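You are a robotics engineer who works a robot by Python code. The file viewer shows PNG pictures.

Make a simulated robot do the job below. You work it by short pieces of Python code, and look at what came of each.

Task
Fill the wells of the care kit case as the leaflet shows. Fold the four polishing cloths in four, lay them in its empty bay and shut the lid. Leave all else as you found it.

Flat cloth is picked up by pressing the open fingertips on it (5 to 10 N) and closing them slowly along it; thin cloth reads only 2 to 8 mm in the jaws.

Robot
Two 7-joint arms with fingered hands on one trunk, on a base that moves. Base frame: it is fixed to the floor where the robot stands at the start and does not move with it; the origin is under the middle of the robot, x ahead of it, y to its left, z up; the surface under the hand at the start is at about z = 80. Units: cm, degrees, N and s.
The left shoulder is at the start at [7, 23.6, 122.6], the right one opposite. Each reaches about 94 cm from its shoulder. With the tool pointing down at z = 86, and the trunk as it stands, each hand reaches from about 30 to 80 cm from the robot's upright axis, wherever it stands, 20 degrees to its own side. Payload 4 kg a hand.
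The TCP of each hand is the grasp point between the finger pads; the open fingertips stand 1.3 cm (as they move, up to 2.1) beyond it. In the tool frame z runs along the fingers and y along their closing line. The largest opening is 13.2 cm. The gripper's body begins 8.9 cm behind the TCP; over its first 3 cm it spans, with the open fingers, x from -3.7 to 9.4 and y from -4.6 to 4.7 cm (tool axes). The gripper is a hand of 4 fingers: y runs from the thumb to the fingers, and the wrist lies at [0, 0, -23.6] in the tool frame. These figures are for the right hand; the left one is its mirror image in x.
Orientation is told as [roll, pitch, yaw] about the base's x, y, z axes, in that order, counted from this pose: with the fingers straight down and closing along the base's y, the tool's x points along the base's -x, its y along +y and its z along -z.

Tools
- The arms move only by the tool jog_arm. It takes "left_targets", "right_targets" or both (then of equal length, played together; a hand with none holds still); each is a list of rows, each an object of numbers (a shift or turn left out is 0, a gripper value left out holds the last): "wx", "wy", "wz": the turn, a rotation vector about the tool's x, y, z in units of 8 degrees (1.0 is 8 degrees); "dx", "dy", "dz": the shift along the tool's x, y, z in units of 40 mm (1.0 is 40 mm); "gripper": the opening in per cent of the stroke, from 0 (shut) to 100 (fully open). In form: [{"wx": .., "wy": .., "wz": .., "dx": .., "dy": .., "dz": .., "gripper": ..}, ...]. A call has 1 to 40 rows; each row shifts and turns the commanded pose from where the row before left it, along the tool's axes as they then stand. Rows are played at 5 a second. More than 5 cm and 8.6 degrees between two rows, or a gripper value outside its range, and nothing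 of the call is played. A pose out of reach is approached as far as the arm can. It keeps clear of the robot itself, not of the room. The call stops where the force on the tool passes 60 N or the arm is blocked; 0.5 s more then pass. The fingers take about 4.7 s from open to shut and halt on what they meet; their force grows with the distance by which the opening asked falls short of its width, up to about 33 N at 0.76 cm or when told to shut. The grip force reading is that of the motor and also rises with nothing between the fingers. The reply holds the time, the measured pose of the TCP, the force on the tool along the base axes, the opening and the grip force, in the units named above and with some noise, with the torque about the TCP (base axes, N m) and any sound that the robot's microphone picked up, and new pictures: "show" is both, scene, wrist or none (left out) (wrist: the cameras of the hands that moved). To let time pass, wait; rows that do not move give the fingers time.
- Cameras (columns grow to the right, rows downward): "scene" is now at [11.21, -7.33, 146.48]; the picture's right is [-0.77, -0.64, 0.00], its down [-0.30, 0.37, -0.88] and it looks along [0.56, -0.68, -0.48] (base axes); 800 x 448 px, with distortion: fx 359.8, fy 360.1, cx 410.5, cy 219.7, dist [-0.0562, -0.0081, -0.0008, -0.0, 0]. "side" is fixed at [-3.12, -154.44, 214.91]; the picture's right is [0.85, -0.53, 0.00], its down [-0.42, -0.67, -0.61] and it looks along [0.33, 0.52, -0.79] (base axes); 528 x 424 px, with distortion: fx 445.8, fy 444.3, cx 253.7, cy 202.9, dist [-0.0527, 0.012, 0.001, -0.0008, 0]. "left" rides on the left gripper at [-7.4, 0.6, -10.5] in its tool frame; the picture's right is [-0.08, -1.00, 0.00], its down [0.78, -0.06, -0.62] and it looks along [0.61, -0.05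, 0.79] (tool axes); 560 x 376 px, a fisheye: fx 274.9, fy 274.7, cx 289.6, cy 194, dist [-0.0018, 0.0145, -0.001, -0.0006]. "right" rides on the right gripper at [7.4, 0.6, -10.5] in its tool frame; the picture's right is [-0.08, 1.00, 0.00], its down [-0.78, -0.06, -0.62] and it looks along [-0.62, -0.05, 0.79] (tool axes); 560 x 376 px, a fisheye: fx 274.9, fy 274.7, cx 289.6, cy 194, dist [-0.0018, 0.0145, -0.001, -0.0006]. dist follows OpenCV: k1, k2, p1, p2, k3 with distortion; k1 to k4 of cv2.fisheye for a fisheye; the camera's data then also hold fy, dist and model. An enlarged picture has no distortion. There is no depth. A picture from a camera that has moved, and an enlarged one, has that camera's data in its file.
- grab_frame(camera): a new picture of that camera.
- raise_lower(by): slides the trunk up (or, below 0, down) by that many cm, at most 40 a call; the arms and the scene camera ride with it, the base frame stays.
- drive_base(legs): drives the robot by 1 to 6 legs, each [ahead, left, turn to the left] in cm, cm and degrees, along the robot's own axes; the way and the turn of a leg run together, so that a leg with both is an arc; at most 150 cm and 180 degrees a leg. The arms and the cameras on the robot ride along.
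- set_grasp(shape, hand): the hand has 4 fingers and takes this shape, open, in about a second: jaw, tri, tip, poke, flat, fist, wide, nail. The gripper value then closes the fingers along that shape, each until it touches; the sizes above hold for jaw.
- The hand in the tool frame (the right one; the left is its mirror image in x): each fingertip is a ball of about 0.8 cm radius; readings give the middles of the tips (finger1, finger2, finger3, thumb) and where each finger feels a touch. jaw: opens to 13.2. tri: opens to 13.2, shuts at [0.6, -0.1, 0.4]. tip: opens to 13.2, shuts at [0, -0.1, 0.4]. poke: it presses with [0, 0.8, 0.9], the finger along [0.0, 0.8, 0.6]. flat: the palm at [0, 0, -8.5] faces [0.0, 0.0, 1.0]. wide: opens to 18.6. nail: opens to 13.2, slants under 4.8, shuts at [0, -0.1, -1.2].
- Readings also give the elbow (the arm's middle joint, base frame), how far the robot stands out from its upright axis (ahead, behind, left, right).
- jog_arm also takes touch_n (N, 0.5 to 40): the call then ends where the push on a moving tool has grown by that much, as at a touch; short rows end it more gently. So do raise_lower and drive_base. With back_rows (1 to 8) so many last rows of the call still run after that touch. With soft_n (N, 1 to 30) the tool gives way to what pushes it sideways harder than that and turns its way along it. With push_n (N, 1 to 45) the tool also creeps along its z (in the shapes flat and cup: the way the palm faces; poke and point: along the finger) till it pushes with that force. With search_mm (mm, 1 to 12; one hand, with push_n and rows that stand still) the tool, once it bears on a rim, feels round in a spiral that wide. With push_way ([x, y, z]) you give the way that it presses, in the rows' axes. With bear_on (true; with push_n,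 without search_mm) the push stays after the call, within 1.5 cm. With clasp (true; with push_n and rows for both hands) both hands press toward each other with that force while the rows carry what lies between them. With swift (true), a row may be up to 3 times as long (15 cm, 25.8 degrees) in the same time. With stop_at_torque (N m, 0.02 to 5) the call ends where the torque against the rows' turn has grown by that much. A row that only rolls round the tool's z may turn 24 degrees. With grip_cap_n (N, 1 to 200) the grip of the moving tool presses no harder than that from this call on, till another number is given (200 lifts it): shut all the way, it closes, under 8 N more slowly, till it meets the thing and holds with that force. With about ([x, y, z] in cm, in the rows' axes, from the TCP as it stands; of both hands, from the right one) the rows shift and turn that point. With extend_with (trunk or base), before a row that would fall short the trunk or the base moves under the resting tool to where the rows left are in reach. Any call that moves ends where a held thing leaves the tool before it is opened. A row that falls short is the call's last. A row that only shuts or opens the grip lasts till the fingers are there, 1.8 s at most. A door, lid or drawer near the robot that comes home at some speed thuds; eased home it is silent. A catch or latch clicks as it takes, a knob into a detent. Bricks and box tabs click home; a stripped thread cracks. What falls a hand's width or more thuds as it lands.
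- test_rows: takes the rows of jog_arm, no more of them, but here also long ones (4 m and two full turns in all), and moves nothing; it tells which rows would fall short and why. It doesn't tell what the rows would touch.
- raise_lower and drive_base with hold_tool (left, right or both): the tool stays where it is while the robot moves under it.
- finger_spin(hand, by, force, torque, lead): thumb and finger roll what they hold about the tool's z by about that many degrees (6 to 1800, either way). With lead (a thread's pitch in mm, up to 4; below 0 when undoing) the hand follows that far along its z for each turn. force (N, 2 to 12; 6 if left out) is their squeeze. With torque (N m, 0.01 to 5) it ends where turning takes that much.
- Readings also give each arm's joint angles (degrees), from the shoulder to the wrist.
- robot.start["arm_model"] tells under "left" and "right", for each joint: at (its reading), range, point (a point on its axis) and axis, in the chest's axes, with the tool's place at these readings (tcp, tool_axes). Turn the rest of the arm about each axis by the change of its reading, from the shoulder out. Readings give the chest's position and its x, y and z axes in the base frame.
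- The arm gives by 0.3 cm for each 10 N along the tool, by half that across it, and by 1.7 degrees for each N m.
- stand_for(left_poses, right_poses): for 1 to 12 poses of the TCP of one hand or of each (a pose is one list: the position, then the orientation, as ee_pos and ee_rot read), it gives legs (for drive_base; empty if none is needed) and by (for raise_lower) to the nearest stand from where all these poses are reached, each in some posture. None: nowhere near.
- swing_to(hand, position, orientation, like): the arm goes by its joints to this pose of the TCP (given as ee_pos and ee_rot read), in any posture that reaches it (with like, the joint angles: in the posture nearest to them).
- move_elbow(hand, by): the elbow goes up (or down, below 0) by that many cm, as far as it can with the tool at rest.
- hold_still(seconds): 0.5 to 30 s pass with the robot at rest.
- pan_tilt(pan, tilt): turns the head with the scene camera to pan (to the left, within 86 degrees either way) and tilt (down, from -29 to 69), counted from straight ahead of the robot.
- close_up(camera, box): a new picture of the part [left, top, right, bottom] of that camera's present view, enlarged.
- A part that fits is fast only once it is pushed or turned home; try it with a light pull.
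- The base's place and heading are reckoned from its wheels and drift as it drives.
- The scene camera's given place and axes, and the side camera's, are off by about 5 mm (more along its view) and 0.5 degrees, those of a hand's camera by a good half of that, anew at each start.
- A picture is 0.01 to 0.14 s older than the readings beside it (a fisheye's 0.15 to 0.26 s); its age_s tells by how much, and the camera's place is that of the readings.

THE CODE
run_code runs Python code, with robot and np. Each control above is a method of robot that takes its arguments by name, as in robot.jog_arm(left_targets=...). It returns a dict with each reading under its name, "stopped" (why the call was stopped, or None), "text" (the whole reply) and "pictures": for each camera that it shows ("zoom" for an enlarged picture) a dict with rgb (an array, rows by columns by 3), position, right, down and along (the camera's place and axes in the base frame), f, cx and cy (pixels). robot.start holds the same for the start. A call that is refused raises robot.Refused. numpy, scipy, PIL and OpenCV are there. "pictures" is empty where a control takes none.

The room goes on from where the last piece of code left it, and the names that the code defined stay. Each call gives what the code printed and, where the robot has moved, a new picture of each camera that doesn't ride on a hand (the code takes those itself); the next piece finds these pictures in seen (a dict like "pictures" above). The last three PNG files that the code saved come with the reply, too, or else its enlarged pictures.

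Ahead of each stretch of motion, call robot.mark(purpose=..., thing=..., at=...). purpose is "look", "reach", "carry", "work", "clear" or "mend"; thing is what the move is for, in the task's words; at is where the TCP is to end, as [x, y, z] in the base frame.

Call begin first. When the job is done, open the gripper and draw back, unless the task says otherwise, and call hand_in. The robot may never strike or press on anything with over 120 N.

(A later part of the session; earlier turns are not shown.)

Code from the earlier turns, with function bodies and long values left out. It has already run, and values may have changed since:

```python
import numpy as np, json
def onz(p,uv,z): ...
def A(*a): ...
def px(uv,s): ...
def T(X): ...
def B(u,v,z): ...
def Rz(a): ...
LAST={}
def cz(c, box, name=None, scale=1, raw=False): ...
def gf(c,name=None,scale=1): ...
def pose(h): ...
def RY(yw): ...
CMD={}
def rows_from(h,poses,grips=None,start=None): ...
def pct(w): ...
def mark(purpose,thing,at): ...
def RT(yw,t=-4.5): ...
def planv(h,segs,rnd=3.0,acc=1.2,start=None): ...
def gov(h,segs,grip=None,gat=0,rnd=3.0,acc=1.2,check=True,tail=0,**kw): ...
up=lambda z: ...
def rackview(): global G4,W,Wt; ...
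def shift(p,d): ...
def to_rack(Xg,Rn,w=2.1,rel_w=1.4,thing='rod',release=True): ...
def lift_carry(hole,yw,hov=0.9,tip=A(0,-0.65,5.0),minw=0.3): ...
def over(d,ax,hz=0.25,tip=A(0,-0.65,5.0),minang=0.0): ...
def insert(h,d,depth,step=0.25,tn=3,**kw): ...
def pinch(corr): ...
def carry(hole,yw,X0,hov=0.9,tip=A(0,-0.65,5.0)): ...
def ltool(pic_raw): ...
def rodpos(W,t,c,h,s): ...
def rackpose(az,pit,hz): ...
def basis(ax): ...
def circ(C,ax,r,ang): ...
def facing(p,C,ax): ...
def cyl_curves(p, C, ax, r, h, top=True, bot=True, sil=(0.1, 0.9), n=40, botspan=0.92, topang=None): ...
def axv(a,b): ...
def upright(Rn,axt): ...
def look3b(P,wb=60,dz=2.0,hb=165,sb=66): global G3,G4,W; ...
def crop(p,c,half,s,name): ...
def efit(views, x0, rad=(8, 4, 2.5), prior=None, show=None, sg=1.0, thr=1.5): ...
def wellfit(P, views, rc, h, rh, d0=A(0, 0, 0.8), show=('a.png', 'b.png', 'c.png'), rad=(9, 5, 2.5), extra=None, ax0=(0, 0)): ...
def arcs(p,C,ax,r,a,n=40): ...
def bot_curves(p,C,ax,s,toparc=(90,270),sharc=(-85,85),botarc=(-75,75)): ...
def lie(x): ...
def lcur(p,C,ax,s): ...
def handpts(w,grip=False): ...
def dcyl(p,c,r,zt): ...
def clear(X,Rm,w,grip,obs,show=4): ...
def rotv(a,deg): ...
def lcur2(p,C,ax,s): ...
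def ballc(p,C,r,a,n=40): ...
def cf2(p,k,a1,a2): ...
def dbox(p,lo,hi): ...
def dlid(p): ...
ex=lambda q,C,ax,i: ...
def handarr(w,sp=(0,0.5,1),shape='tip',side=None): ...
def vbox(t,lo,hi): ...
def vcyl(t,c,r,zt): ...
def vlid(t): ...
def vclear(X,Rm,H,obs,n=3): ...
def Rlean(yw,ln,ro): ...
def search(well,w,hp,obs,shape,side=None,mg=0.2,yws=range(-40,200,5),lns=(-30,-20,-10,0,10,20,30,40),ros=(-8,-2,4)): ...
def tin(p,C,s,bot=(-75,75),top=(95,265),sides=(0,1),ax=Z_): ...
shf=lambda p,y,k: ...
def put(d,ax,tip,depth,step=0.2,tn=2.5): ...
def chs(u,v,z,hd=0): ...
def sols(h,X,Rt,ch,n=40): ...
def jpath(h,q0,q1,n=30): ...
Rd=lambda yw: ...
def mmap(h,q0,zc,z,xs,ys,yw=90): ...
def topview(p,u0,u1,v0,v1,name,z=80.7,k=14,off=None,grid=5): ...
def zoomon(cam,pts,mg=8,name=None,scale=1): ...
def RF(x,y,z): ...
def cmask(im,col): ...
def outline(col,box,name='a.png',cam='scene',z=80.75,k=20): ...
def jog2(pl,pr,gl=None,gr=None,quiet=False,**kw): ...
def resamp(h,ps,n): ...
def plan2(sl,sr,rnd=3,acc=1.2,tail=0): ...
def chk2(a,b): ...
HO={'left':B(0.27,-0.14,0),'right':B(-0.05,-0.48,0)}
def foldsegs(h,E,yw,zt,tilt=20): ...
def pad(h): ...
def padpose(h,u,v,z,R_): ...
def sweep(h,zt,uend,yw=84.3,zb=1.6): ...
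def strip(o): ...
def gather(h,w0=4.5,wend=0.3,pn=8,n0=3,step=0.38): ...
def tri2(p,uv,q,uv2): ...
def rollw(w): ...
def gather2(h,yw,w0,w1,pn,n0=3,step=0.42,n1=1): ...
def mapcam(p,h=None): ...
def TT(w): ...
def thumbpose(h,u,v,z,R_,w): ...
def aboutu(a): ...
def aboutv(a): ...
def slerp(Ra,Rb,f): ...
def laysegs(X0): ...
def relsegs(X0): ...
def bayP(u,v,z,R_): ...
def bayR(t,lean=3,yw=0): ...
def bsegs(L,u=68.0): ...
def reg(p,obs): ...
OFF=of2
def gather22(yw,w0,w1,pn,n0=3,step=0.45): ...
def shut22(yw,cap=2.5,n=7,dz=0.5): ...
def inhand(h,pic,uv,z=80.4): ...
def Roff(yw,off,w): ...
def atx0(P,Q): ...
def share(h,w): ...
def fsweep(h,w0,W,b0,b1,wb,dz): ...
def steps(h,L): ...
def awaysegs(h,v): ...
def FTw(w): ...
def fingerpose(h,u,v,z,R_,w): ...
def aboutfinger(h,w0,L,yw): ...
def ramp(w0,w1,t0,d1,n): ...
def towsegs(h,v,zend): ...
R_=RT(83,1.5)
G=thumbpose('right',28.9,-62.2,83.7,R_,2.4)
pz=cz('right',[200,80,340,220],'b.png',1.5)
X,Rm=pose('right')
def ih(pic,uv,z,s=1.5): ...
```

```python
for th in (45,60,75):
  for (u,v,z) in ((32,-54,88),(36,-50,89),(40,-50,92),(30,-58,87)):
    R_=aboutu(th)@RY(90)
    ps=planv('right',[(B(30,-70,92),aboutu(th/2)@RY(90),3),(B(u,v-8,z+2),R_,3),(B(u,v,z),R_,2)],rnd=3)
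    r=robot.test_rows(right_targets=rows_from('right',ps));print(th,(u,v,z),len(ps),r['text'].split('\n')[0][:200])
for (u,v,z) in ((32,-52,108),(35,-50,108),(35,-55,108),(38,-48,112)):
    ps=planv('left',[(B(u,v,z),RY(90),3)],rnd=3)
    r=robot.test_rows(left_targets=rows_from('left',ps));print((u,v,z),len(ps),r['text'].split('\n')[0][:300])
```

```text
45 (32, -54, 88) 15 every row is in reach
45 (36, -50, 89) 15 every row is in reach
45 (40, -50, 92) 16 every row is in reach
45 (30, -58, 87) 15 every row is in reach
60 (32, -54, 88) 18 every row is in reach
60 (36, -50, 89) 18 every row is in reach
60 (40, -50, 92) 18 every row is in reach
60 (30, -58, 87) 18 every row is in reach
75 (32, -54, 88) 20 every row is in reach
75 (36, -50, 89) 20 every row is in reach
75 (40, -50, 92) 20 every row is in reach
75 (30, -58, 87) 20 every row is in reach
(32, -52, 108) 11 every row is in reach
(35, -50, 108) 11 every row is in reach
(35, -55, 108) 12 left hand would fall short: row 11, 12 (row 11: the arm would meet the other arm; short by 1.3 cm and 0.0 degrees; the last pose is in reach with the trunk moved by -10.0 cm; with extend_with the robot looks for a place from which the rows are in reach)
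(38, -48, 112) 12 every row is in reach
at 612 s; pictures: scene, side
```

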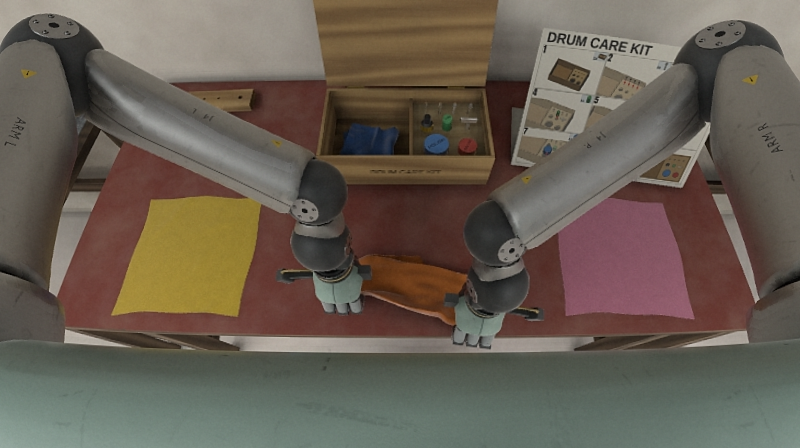

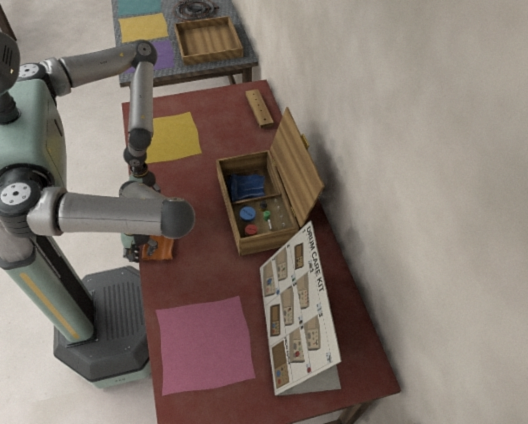

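```python
GL=B(33,-47,109);GR=B(33,-67,93);RR=aboutu(55)@RY(90)
a,b=plan2([(B(31.5,-43,93),RY(90),2.0),(GL,RY(90),2.0)],[(B(28,-66,89),aboutu(10)@RY(86),2.0),(GR,RR,2.0)],rnd=3,acc=0.8,tail=2)
print(len(a),chk2(a,b))
mark('mend','orange polishing cloth',GL)
gr=[None]*len(b);gr[3]=pct(7)
r=jog2(a,b,[None]*len(a),gr)
p=gf('right','a.png',2)
p1=zoomon('scene',[B(22,-35,80.7),B(22,-70,80.7),B(48,-35,80.7),B(48,-70,80.7),B(33,-47,112)],name='b.png',scale=1.2)
p2=zoomon('side',[B(22,-40,80.7),B(22,-66,80.7),B(45,-40,80.7),B(45,-66,80.7),B(33,-47,112)],name='c.png',scale=1.5)
```

```text
20 True
t=616.1 stopped=None
 left T=[ 32.97 -47.02 108.92] rot=[ 0.1   0.1  89.83] F=[-0.44  0.07  0.2 ] w=0.35 gf=7.5 q=[ 120   20 -103  136  -68   18   25]
 right T=[ 33.02 -67.05  92.91] rot=[  0.   -54.9   89.83] F=[ 0.36  0.85 -0.2 ] w=6.94 gf=0.0 q=[  78   76 -122  124  -19   18  -52]
 left joints allow a turn about the tool's z of: [200.0, -140.0]
 right joints allow a turn about the tool's z of: [220.0, -120.0]
at 617 s; pictures: scene, side, a.png, b.png, c.png
```

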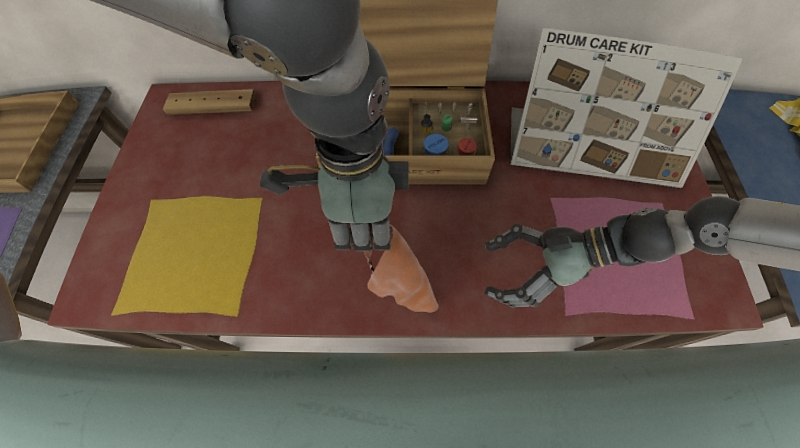

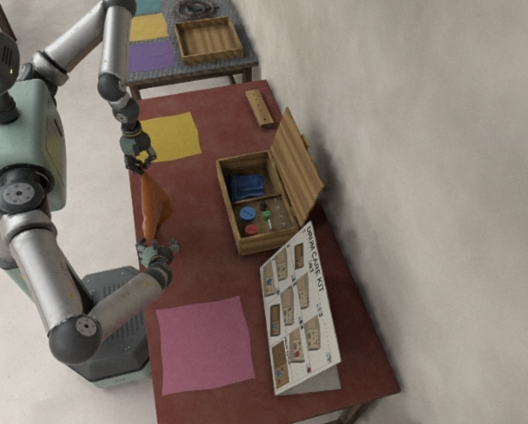

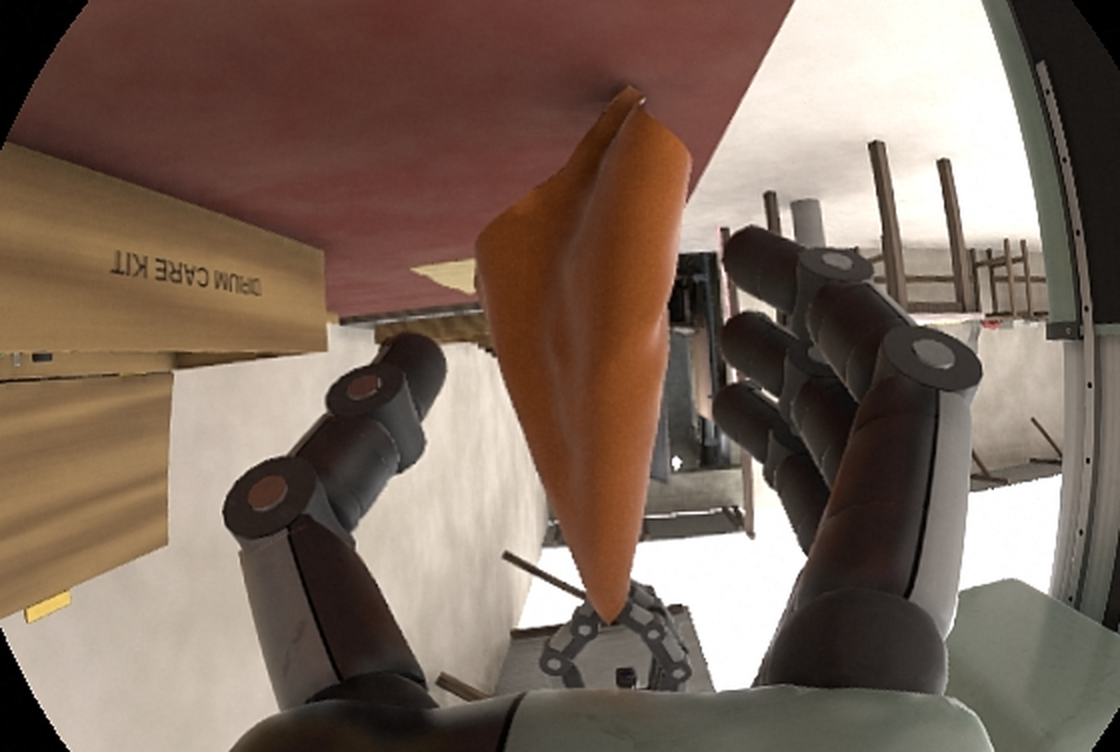

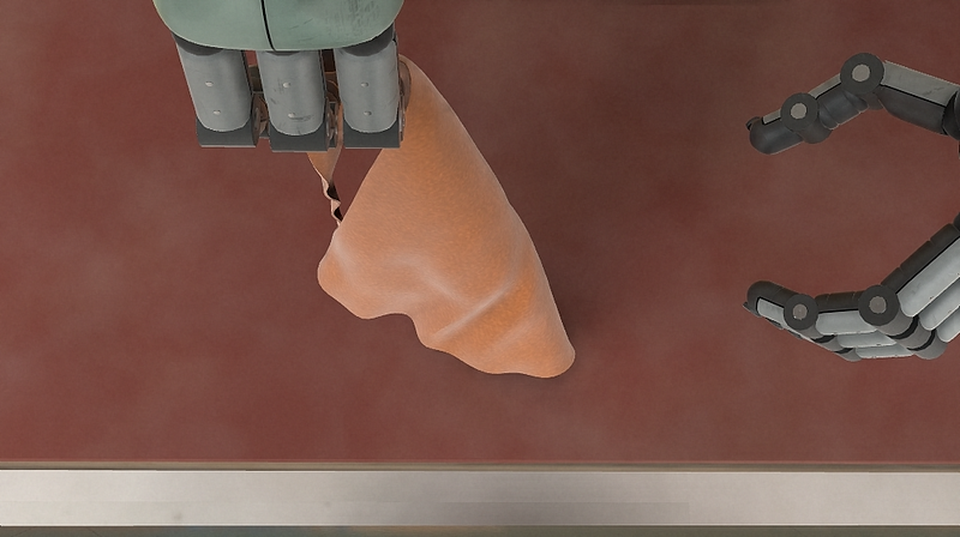

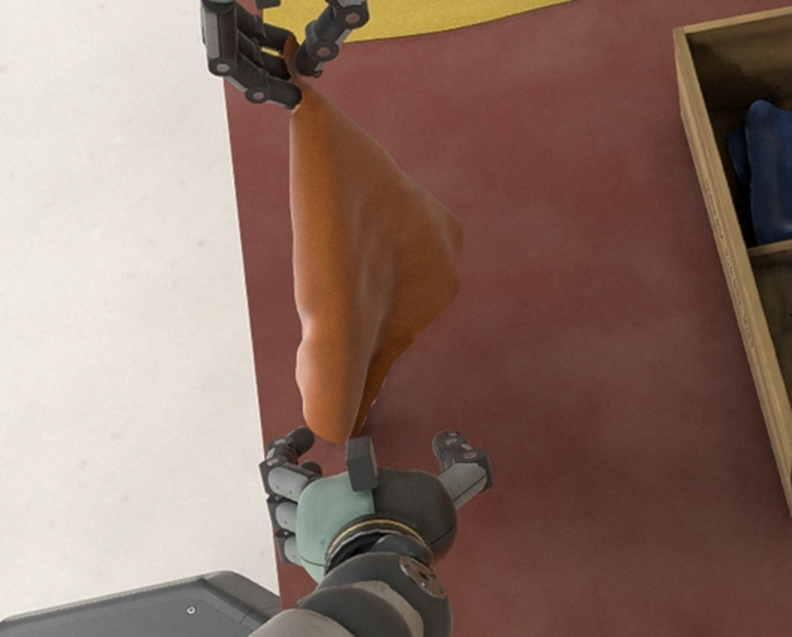

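```python
pl=gf('left','a.png',2)
p1=zoomon('scene',[B(26,-44,80.7),B(26,-60,80.7),B(40,-44,80.7),B(40,-60,80.7),B(33,-47,100)],name='b.png',scale=1.5)
pz=cz('right',[225,30,365,200],'c.png',1.5)
```

```text
at 621 s; pictures: a.png, b.png, c.png
```

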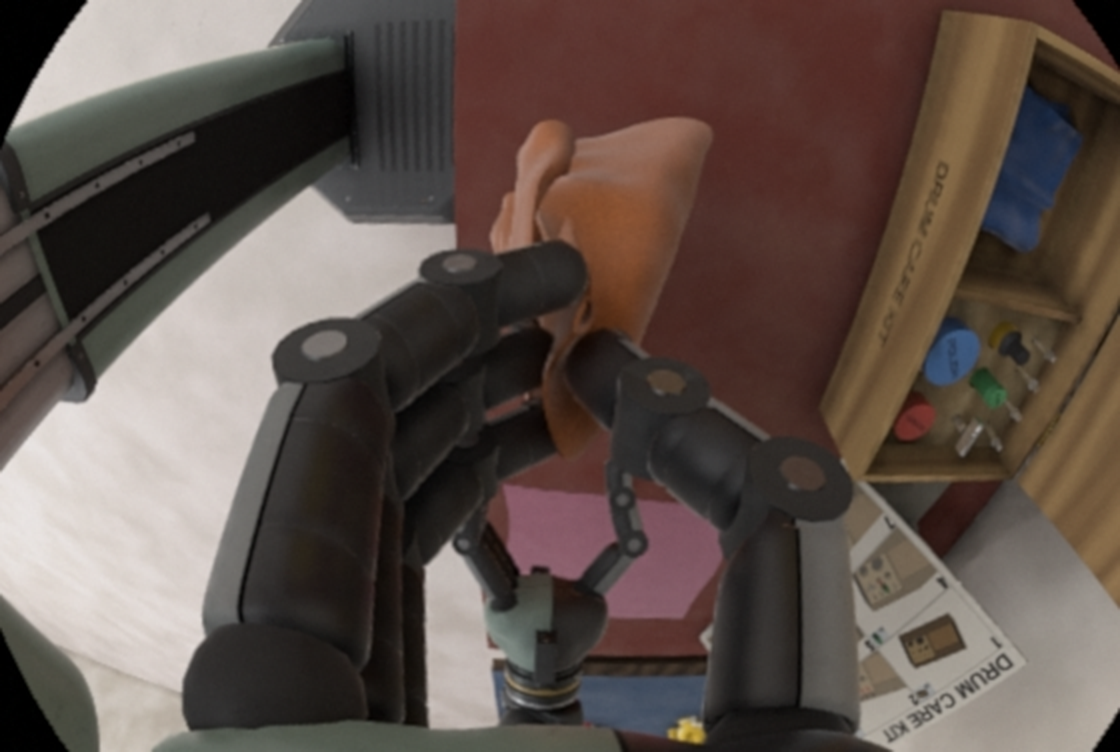

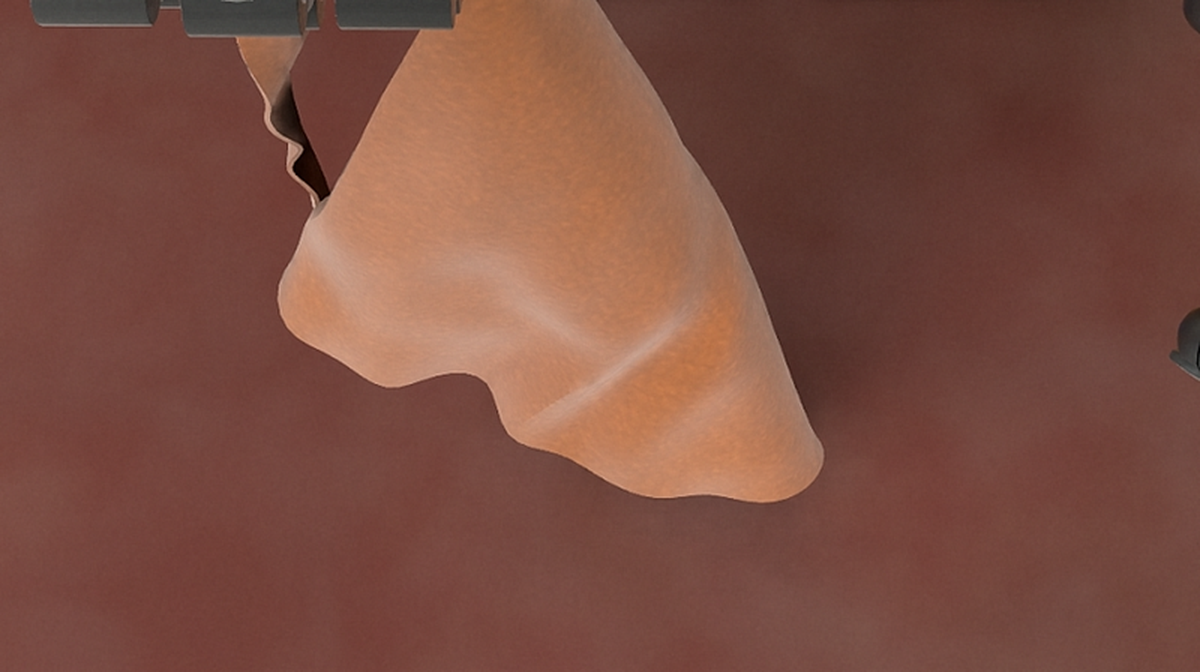

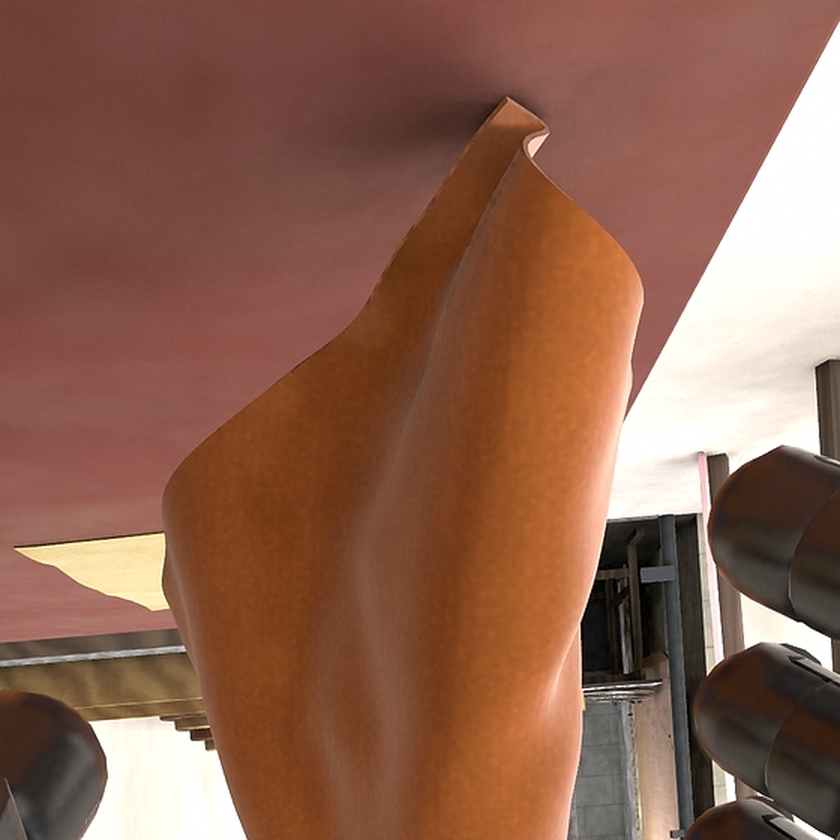

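```python
S=mapcam(p1);L_=mapcam(pl,'left');Rr=mapcam(p,'right');Rz_=mapcam(pz,'right')
sd=p2
def t2(n,a,ua,sa,b,ub,sb):
    P,e=tri2(a,px(ua,sa),b,px(ub,sb));print(n,T(P),round(e,2));return P
PA=t2('A near-left bulge',S,(279,298),1.5,L_,(552,122),2)
PC=t2('C right bulge',S,(790,490),1.5,Rz_,(640,280),1.5)
PB=t2('B far bulge',L_,(708,130),2,Rz_,(166,490),1.5)
PJ=t2('junction',S,(318,205),1.5,L_,(572,150),2)
print('tip',T(onz(Rz_,px((507,98),1.5),80.7)))
print(T(S['position']),T(L_['position']),T(Rz_['position']))
plz=cz('left',[235,45,365,175],'a.png',1.5)
for h in('left','right'):print(T(pose(h)[0]-OFF-HO[h]+up(.35)))
```

```text
A near-left bulge [ 31.22 -43.75  90.05] 0.28
C right bulge [ 28.14 -55.84  84.36] 0.1
B far bulge [ 41.   -44.41  84.96] 0.85
junction [ 32.56 -44.84  92.64] 0.0
tip [ 30.35 -55.89  80.7 ]
[ 11.77 -51.48 151.36] [ 32.44 -38.31 119.67] [ 32.42 -79.06  93.11]
[ 32.72 -46.04 109.27]
[ 33.09 -65.72  93.26]
at 624 s; pictures: a.png
```

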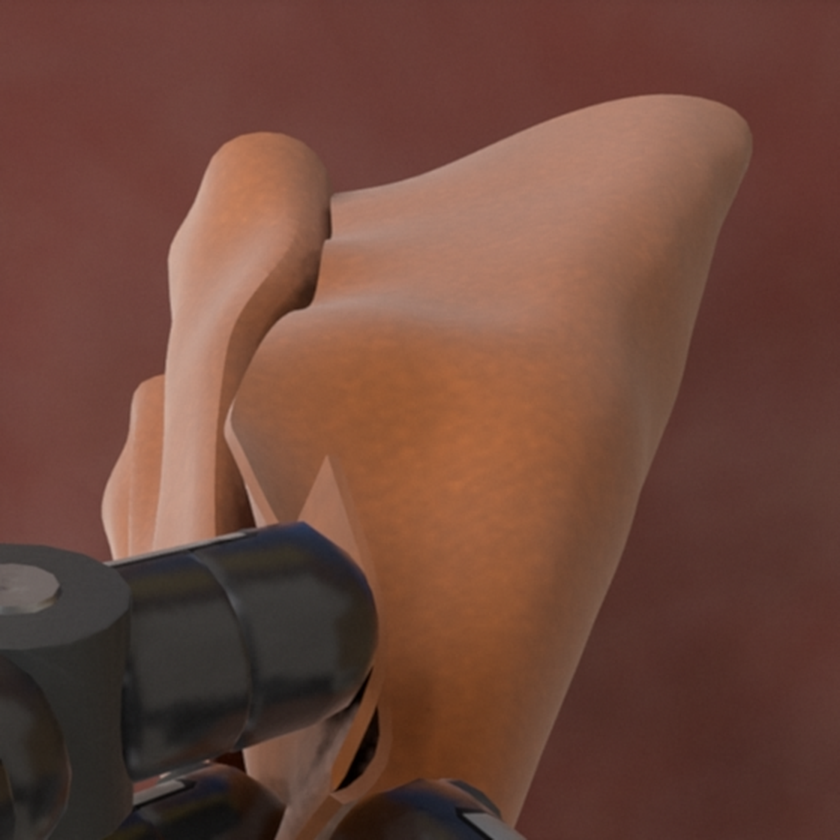

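```python
def RM(az,th): return Rz(az)@aboutu(th)@RY(90)
for az in (-30,-45,-60):
  for (u,v,z) in ((35,-51,93),(40,-51,93)):
    R_=RM(az,60);G=B(u,v,z)
    ps=planv('right',[(G-R_[:,2]*10,R_,3),(G,R_,2)],rnd=3)
    r=robot.test_rows(right_targets=rows_from('right',ps));print(az,(u,v,z),len(ps),r['text'].split('\n')[0][:200])
for yw in (200,215,225,235):
  for u in (36,41):
    ps=planv('left',[(B((33+u)/2,-47,112),RY((90+yw)/2),3),(B(u,-47,113),RY(yw),3)],rnd=3)
    r=robot.test_rows(left_targets=rows_from('left',ps));print(yw,u,len(ps),r['text'].split('\n')[0][:300])
print(r['text'])
```

```text
-30 (35, -51, 93) 13 every row is in reach
-30 (40, -51, 93) 13 every row is in reach
-45 (35, -51, 93) 16 right hand would fall short: row 8, 9, 10 (row 8: joint 3, 4 at its end (1 is at the shoulder); short by 1.4 cm and 6.0 degrees; another posture of the arm reaches the last pose; with extend_with the 
-45 (40, -51, 93) 16 right hand would fall short: row 9 (row 9: joint 3, 4 at its end (1 is at the shoulder); short by 0.6 cm and 3.0 degrees; another posture of the arm reaches the last pose; with extend_with the robot l
-60 (35, -51, 93) 19 right hand would fall short: row 8, 9, 10, 11, 12 (row 8: joint 3, 4 at its end (1 is at the shoulder); short by 0.6 cm and 3.0 degrees; another posture of the arm reaches the last pose; with extend_w
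-60 (40, -51, 93) 19 right hand would fall short: row 9, 10, 11, 12 (row 9: joint 3, 4 at its end (1 is at the shoulder); short by 0.5 cm and 2.0 degrees; another posture of the arm reaches the last pose; with extend_with
200 36 23 every row is in reach
200 41 23 every row is in reach
215 36 26 every row is in reach
215 41 26 every row is in reach
225 36 28 every row is in reach
225 41 28 every row is in reach
235 36 29 every row is in reach
235 41 29 every row is in reach
every row is in reach
left fingertips at the last pose, as now bent (base frame): [[23.3, -59.0, 112.5], [25.4, -57.9, 112.4], [27.0, -56.3, 112.5], [24.3, -56.6, 112.7]]
at 625 s; pictures: scene, side
```

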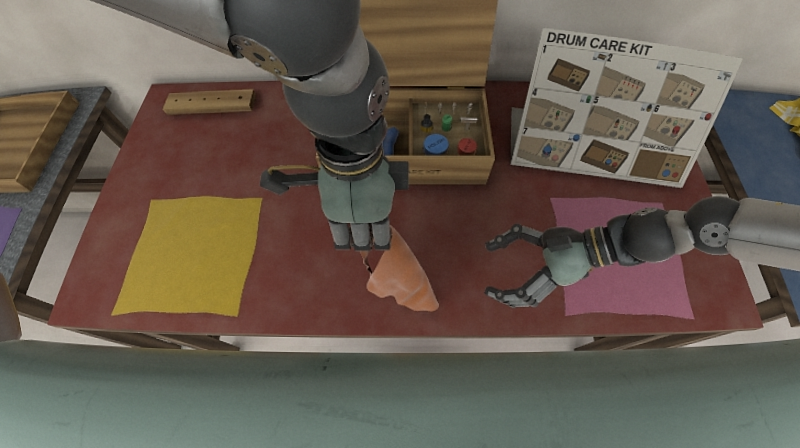

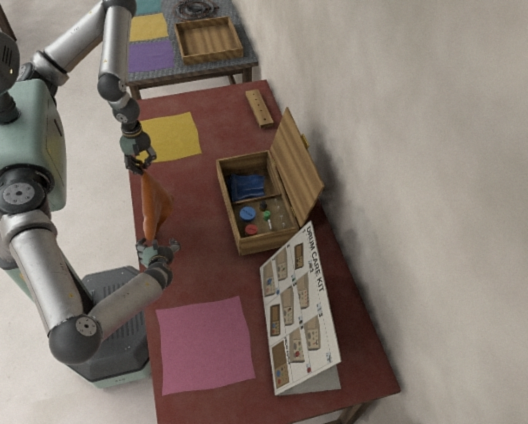

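```python
GL=B(40,-47,113);GR=B(32,-64,96);RR=RM(-28,60)
a,b=plan2([(B(35,-47,112.5),RY(120),2.0),(B(38,-47,113),RY(180),2.4),(GL,RY(235),2.4)],[(GR,RR,2.0)],rnd=3,acc=0.6,tail=4)
print(len(a),chk2(a,b))
mark('mend','orange polishing cloth',GL)
gr=[None]*len(b);gr[10]=pct(5)
r=jog2(a,b,[None]*len(a),gr)
p=gf('right','a.png',2)
p1=zoomon('scene',[B(28,-35,80.7),B(28,-65,80.7),B(52,-35,80.7),B(52,-65,80.7),B(40,-47,112)],name='b.png',scale=1.2)
pl=gf('left','c.png',2)
```

```text
Traceback (most recent call last):
  File "code300", line 3, in <module>
    print(len(a),chk2(a,b))
                 ~~~~^^^^^
  File "code183", line 29, in chk2
    r=robot.test_rows(left_targets=rows_from('left',a),right_targets=rows_from('right',b));t=r['text'].split('\nleft')[0]
Refused: the rows must be a list of 1 to 40 entries
at 625 s; pictures: none, as the robot has not moved
```

```python
a,b=plan2([(B(35,-47,112.5),RY(120),2.4),(B(38,-47,113),RY(180),2.8),(GL,RY(235),2.8)],[(GR,RR,2.0)],rnd=3,acc=0.6,tail=2)
print(len(a),chk2(a,b))
mark('mend','orange polishing cloth',GL)
gr=[None]*len(b);gr[10]=pct(5)
r=jog2(a,b,[None]*len(a),gr)
import time;time.sleep(1.5)
p=gf('right','a.png',2)
p1=zoomon('scene',[B(28,-35,80.7),B(28,-65,80.7),B(52,-35,80.7),B(52,-65,80.7),B(40,-47,112)],name='b.png',scale=1.2)
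pl=gf('left','c.png',2)
```

```text
36 True
t=632.3 stopped=None
 left T=[ 40.   -47.1  112.95] rot=[  -0.1     0.1  -125.17] F=[-0.5   0.26  0.1 ] w=0.35 gf=7.3 q=[ 125   21 -107  122  -69   26  156]
 right T=[ 31.95 -64.07  95.92] rot=[  0.   -60.    61.73] F=[0.59 1.13 0.  ] w=4.99 gf=0.0 q=[  64   82 -126  140   11   -7  -50]
 left joints allow a turn about the tool's z of: [340.0, -10.0]
 right joints allow a turn about the tool's z of: [220.0, -120.0]
at 633 s; pictures: scene, side, a.png, b.png, c.png
```

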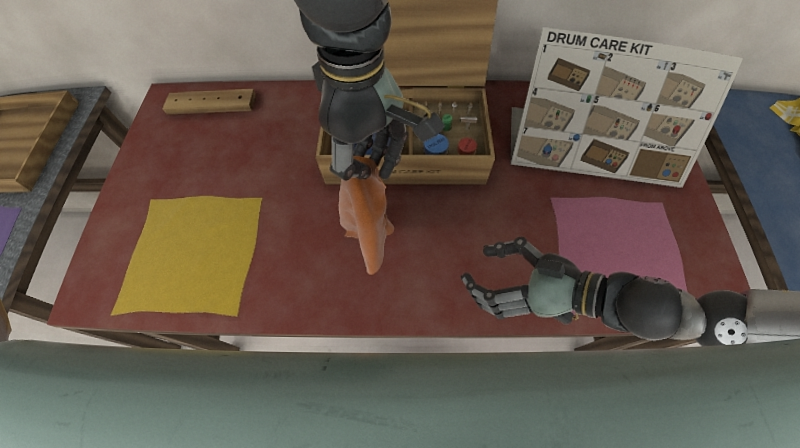

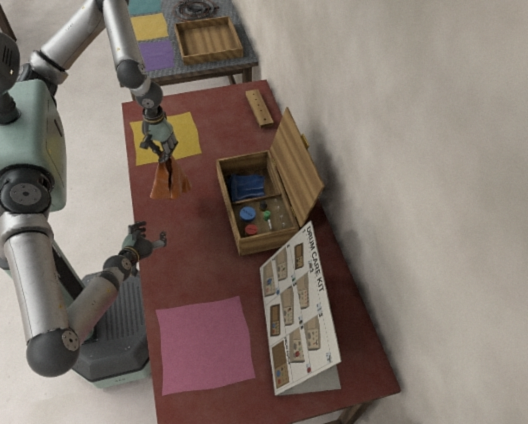

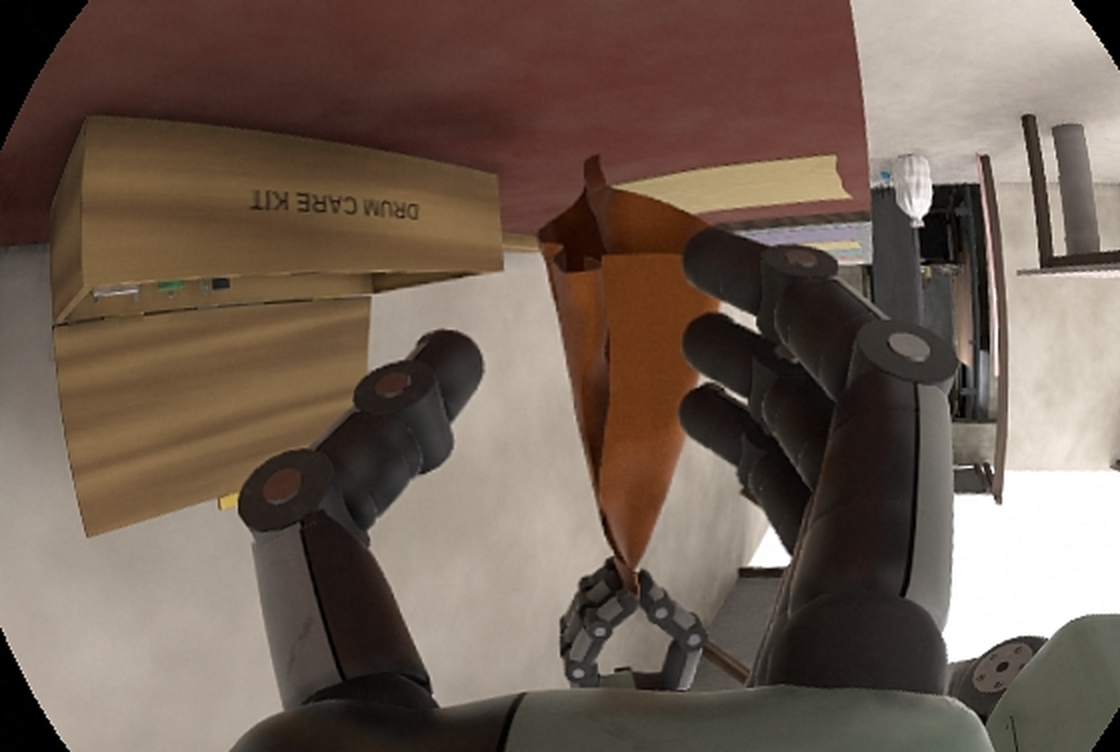

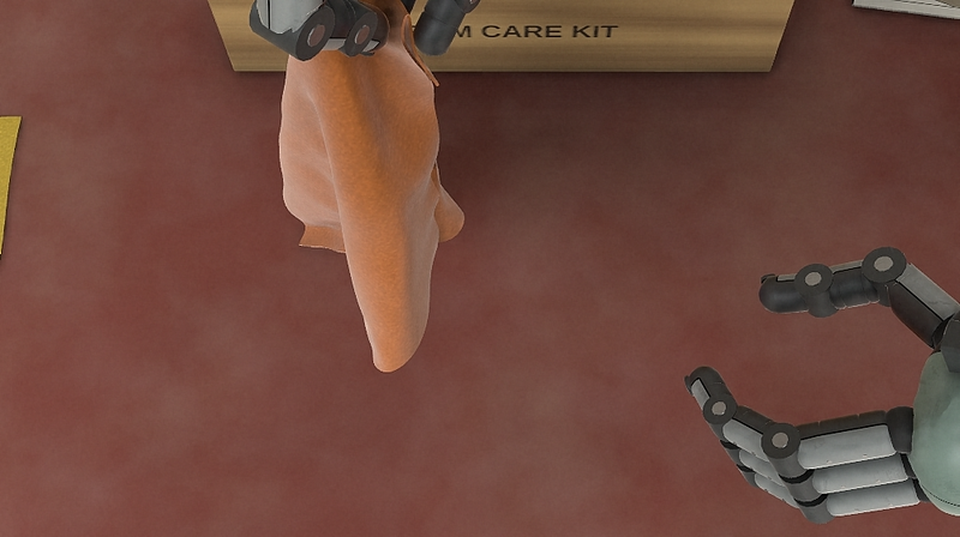

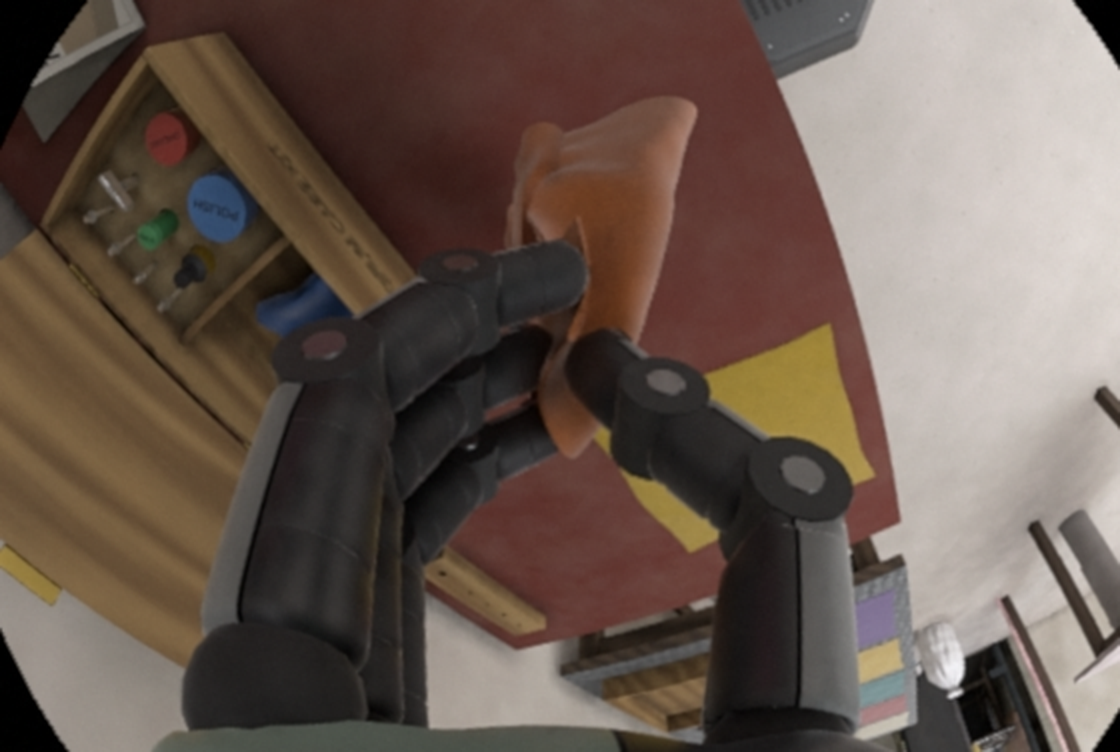

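```python
pz=cz('right',[255,70,365,200],'a.png',1.5)
p2=zoomon('side',[B(30,-40,90),B(30,-55,90),B(50,-40,90),B(50,-55,90),B(40,-47,114)],name='b.png',scale=1.5)
plz=cz('left',[235,40,365,170],'c.png',1.5)
```

```text
at 633 s; pictures: a.png, b.png, c.png
```

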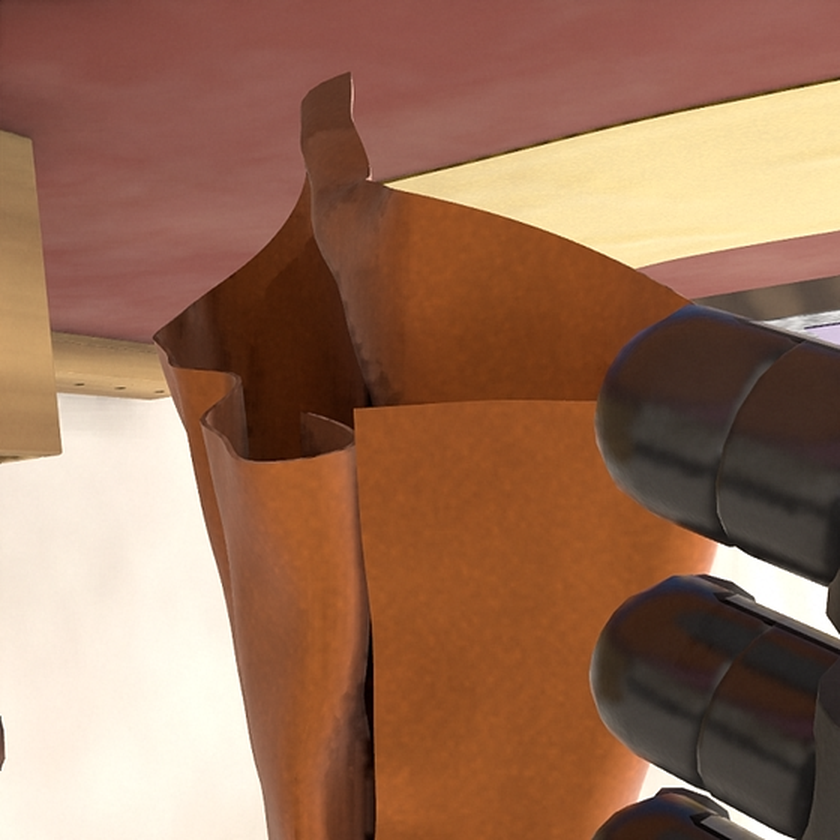

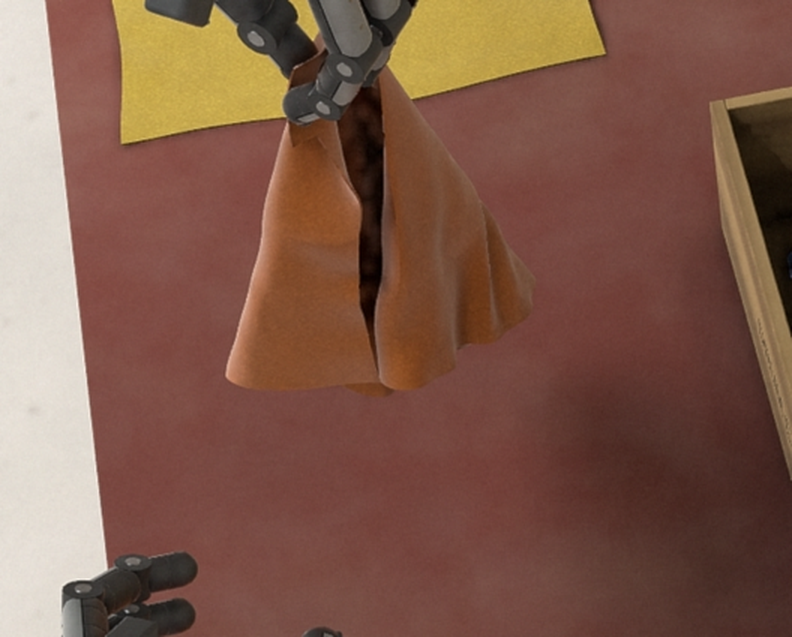

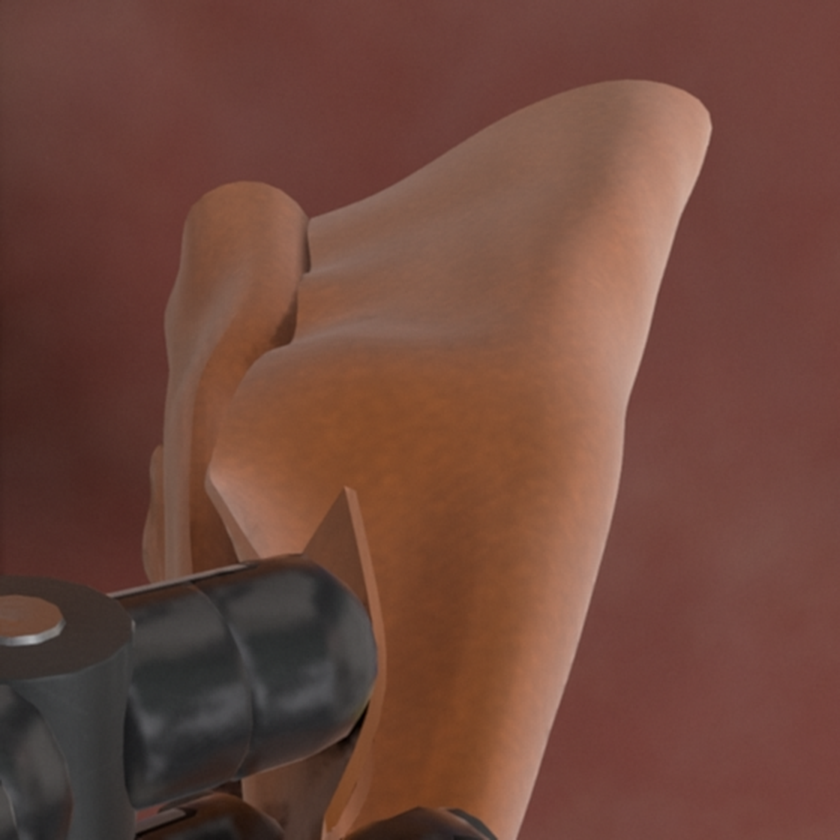

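```python
Rz_=mapcam(pz,'right');Lz=mapcam(plz,'left');S=mapcam(p1)
PA=t2('tube apex',Lz,(247,182),1.5,Rz_,(285,461),1.5)
PF=t2('FL corner',Lz,(311,219),1.5,Rz_,(355,408),1.5)
PB=t2('B bulge',Lz,(700,100),1.5,S,(388,372),1.2)
P3=t2('tube far side',Lz,(184,225),1.5,Rz_,(205,425),1.5)
P4=t2('apex via scene',S,(464,222),1.2,Rz_,(262,461),1.5)
P5=t2('FL edge high',Lz,(210,480),1.5,mapcam(p,'right'),(603,470),2)
def toolxy(P,h='right'):
    X,Rm=pose(h);return ((P+OFF+HO[h]-up(.35)-X)@Rm).round(2)
for n,P in(('apex',PA),('FL',PF),('far side',P3),('apex2',P4)):print(n,toolxy(P))
```

```text
tube apex [ 40.21 -48.53  92.9 ] 0.11
FL corner [ 39.63 -47.25  91.99] 0.33
B bulge [ 32.4  -45.28  91.8 ] 0.65
tube far side [ 41.78 -48.41  92.05] 0.01
apex via scene [ 40.78 -48.49  92.9 ] 0.18
FL edge high [ 40.83 -47.34 104.28] 0.52
apex [-5.28 -0.48 15.89]
FL [-4.92  0.64 17.08]
far side [-4.98 -1.81 17.05]
apex2 [-5.44 -0.97 16.15]
at 633 s; pictures: none, as the robot has not moved
```

```python
R_=RM(-22,70)
def tipsat(h,P,R_): return P+OFF+HO[h]-up(.35)-R_@A(0,0,0.45)
Cc=B(41.2,-47.15,94.9);G=tipsat('right',Cc,R_);print(T(G))
mark('mend','orange polishing cloth',G)
r=gov('right',[(G-R_[:,2]*7,R_,2.0),(G-R_[:,2]*2.6,R_,1.2)],grip=pct(3.2),gat=0,rnd=2.5,tail=1)
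p=gf('right','a.png',2)
pz=cz('right',[235,100,365,230],'b.png',1.5)
p2=zoomon('side',[B(34,-44,90),B(34,-55,90),B(47,-44,90),B(47,-55,90),B(40,-47,104)],name='c.png',scale=1.5)
```

```text
[ 40.97 -48.87  94.7 ]
t=635.2 stopped=None
 right T=[ 40.11 -51.14  95.51] rot=[ -0.5  -70.    68.33] F=[0.65 0.94 0.  ] w=3.2 gf=0.0 q=[  60   54 -116  124   17   -7  -41]
 right joints allow a turn about the tool's z of: [220.0, -130.0]
at 635 s; pictures: scene, side, a.png, b.png, c.png
```

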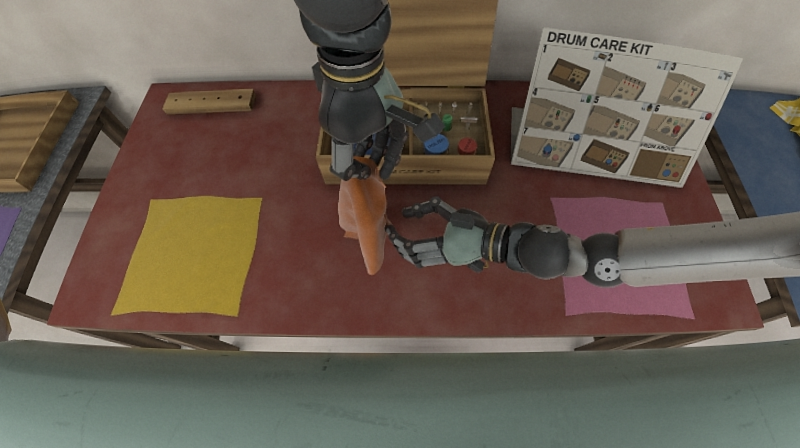

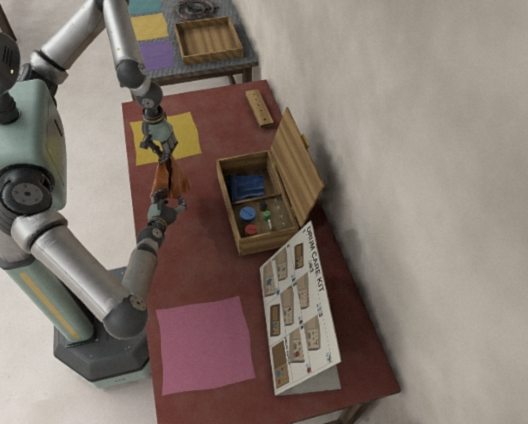

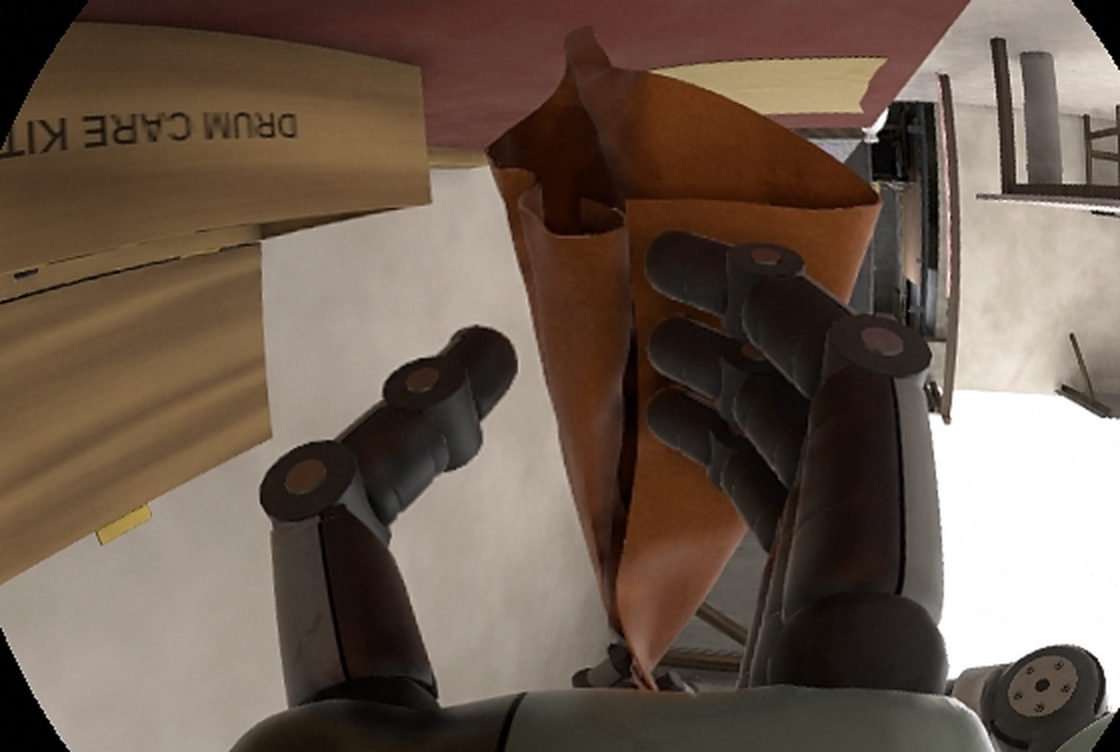

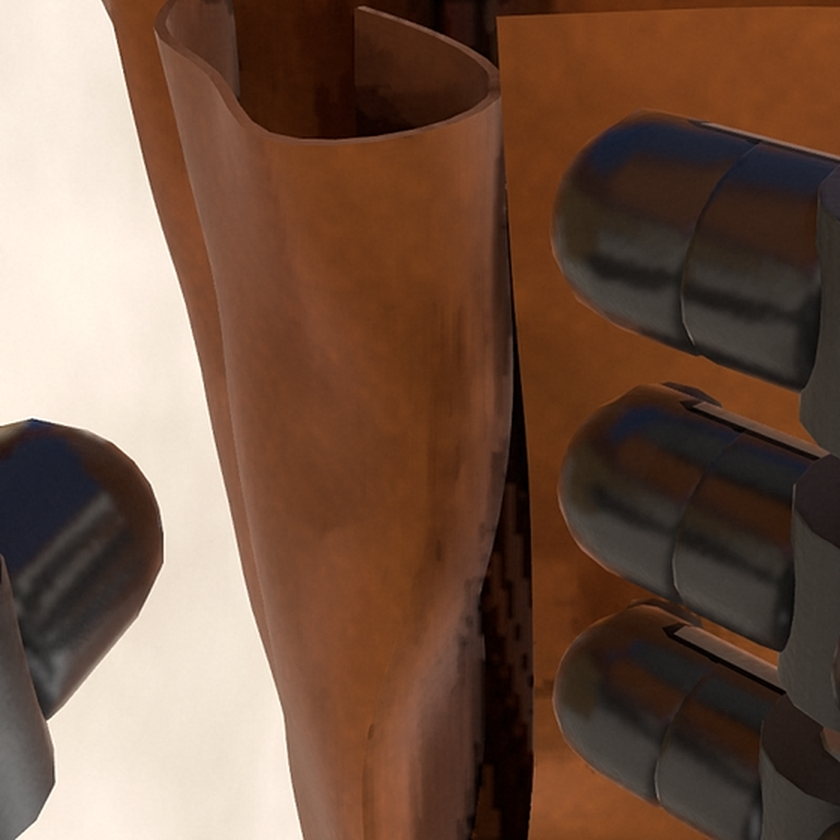

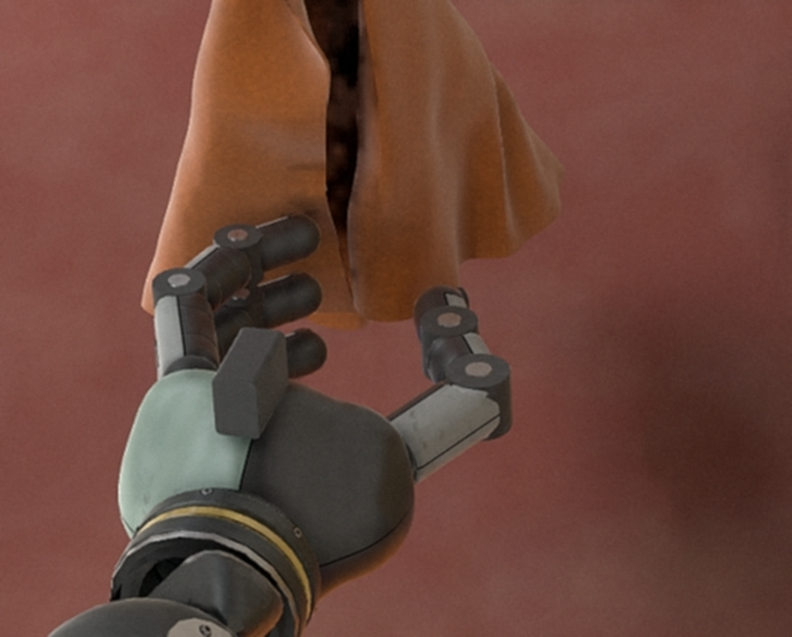

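```python
G2=G+R_[:,2]*0.3+R_[:,0]*0.2
r=gov('right',[(G2,R_,0.7)],tail=1)
p=gf('right','a.png',2)
pz=cz('right',[235,100,365,230],'b.png',1.5)
p2=zoomon('side',[B(34,-44,90),B(34,-55,90),B(47,-44,90),B(47,-55,90),B(40,-47,104)],name='c.png',scale=1.5)
```

```text
t=636.5 stopped=None
 right T=[ 41.02 -48.72  94.38] rot=[ -0.5  -70.    68.33] F=[0.65 0.94 0.  ] w=3.2 gf=0.1 q=[  59   49 -115  121   17   -9  -40]
 right joints allow a turn about the tool's z of: [220.0, -140.0]
at 637 s; pictures: scene, side, a.png, b.png, c.png
```

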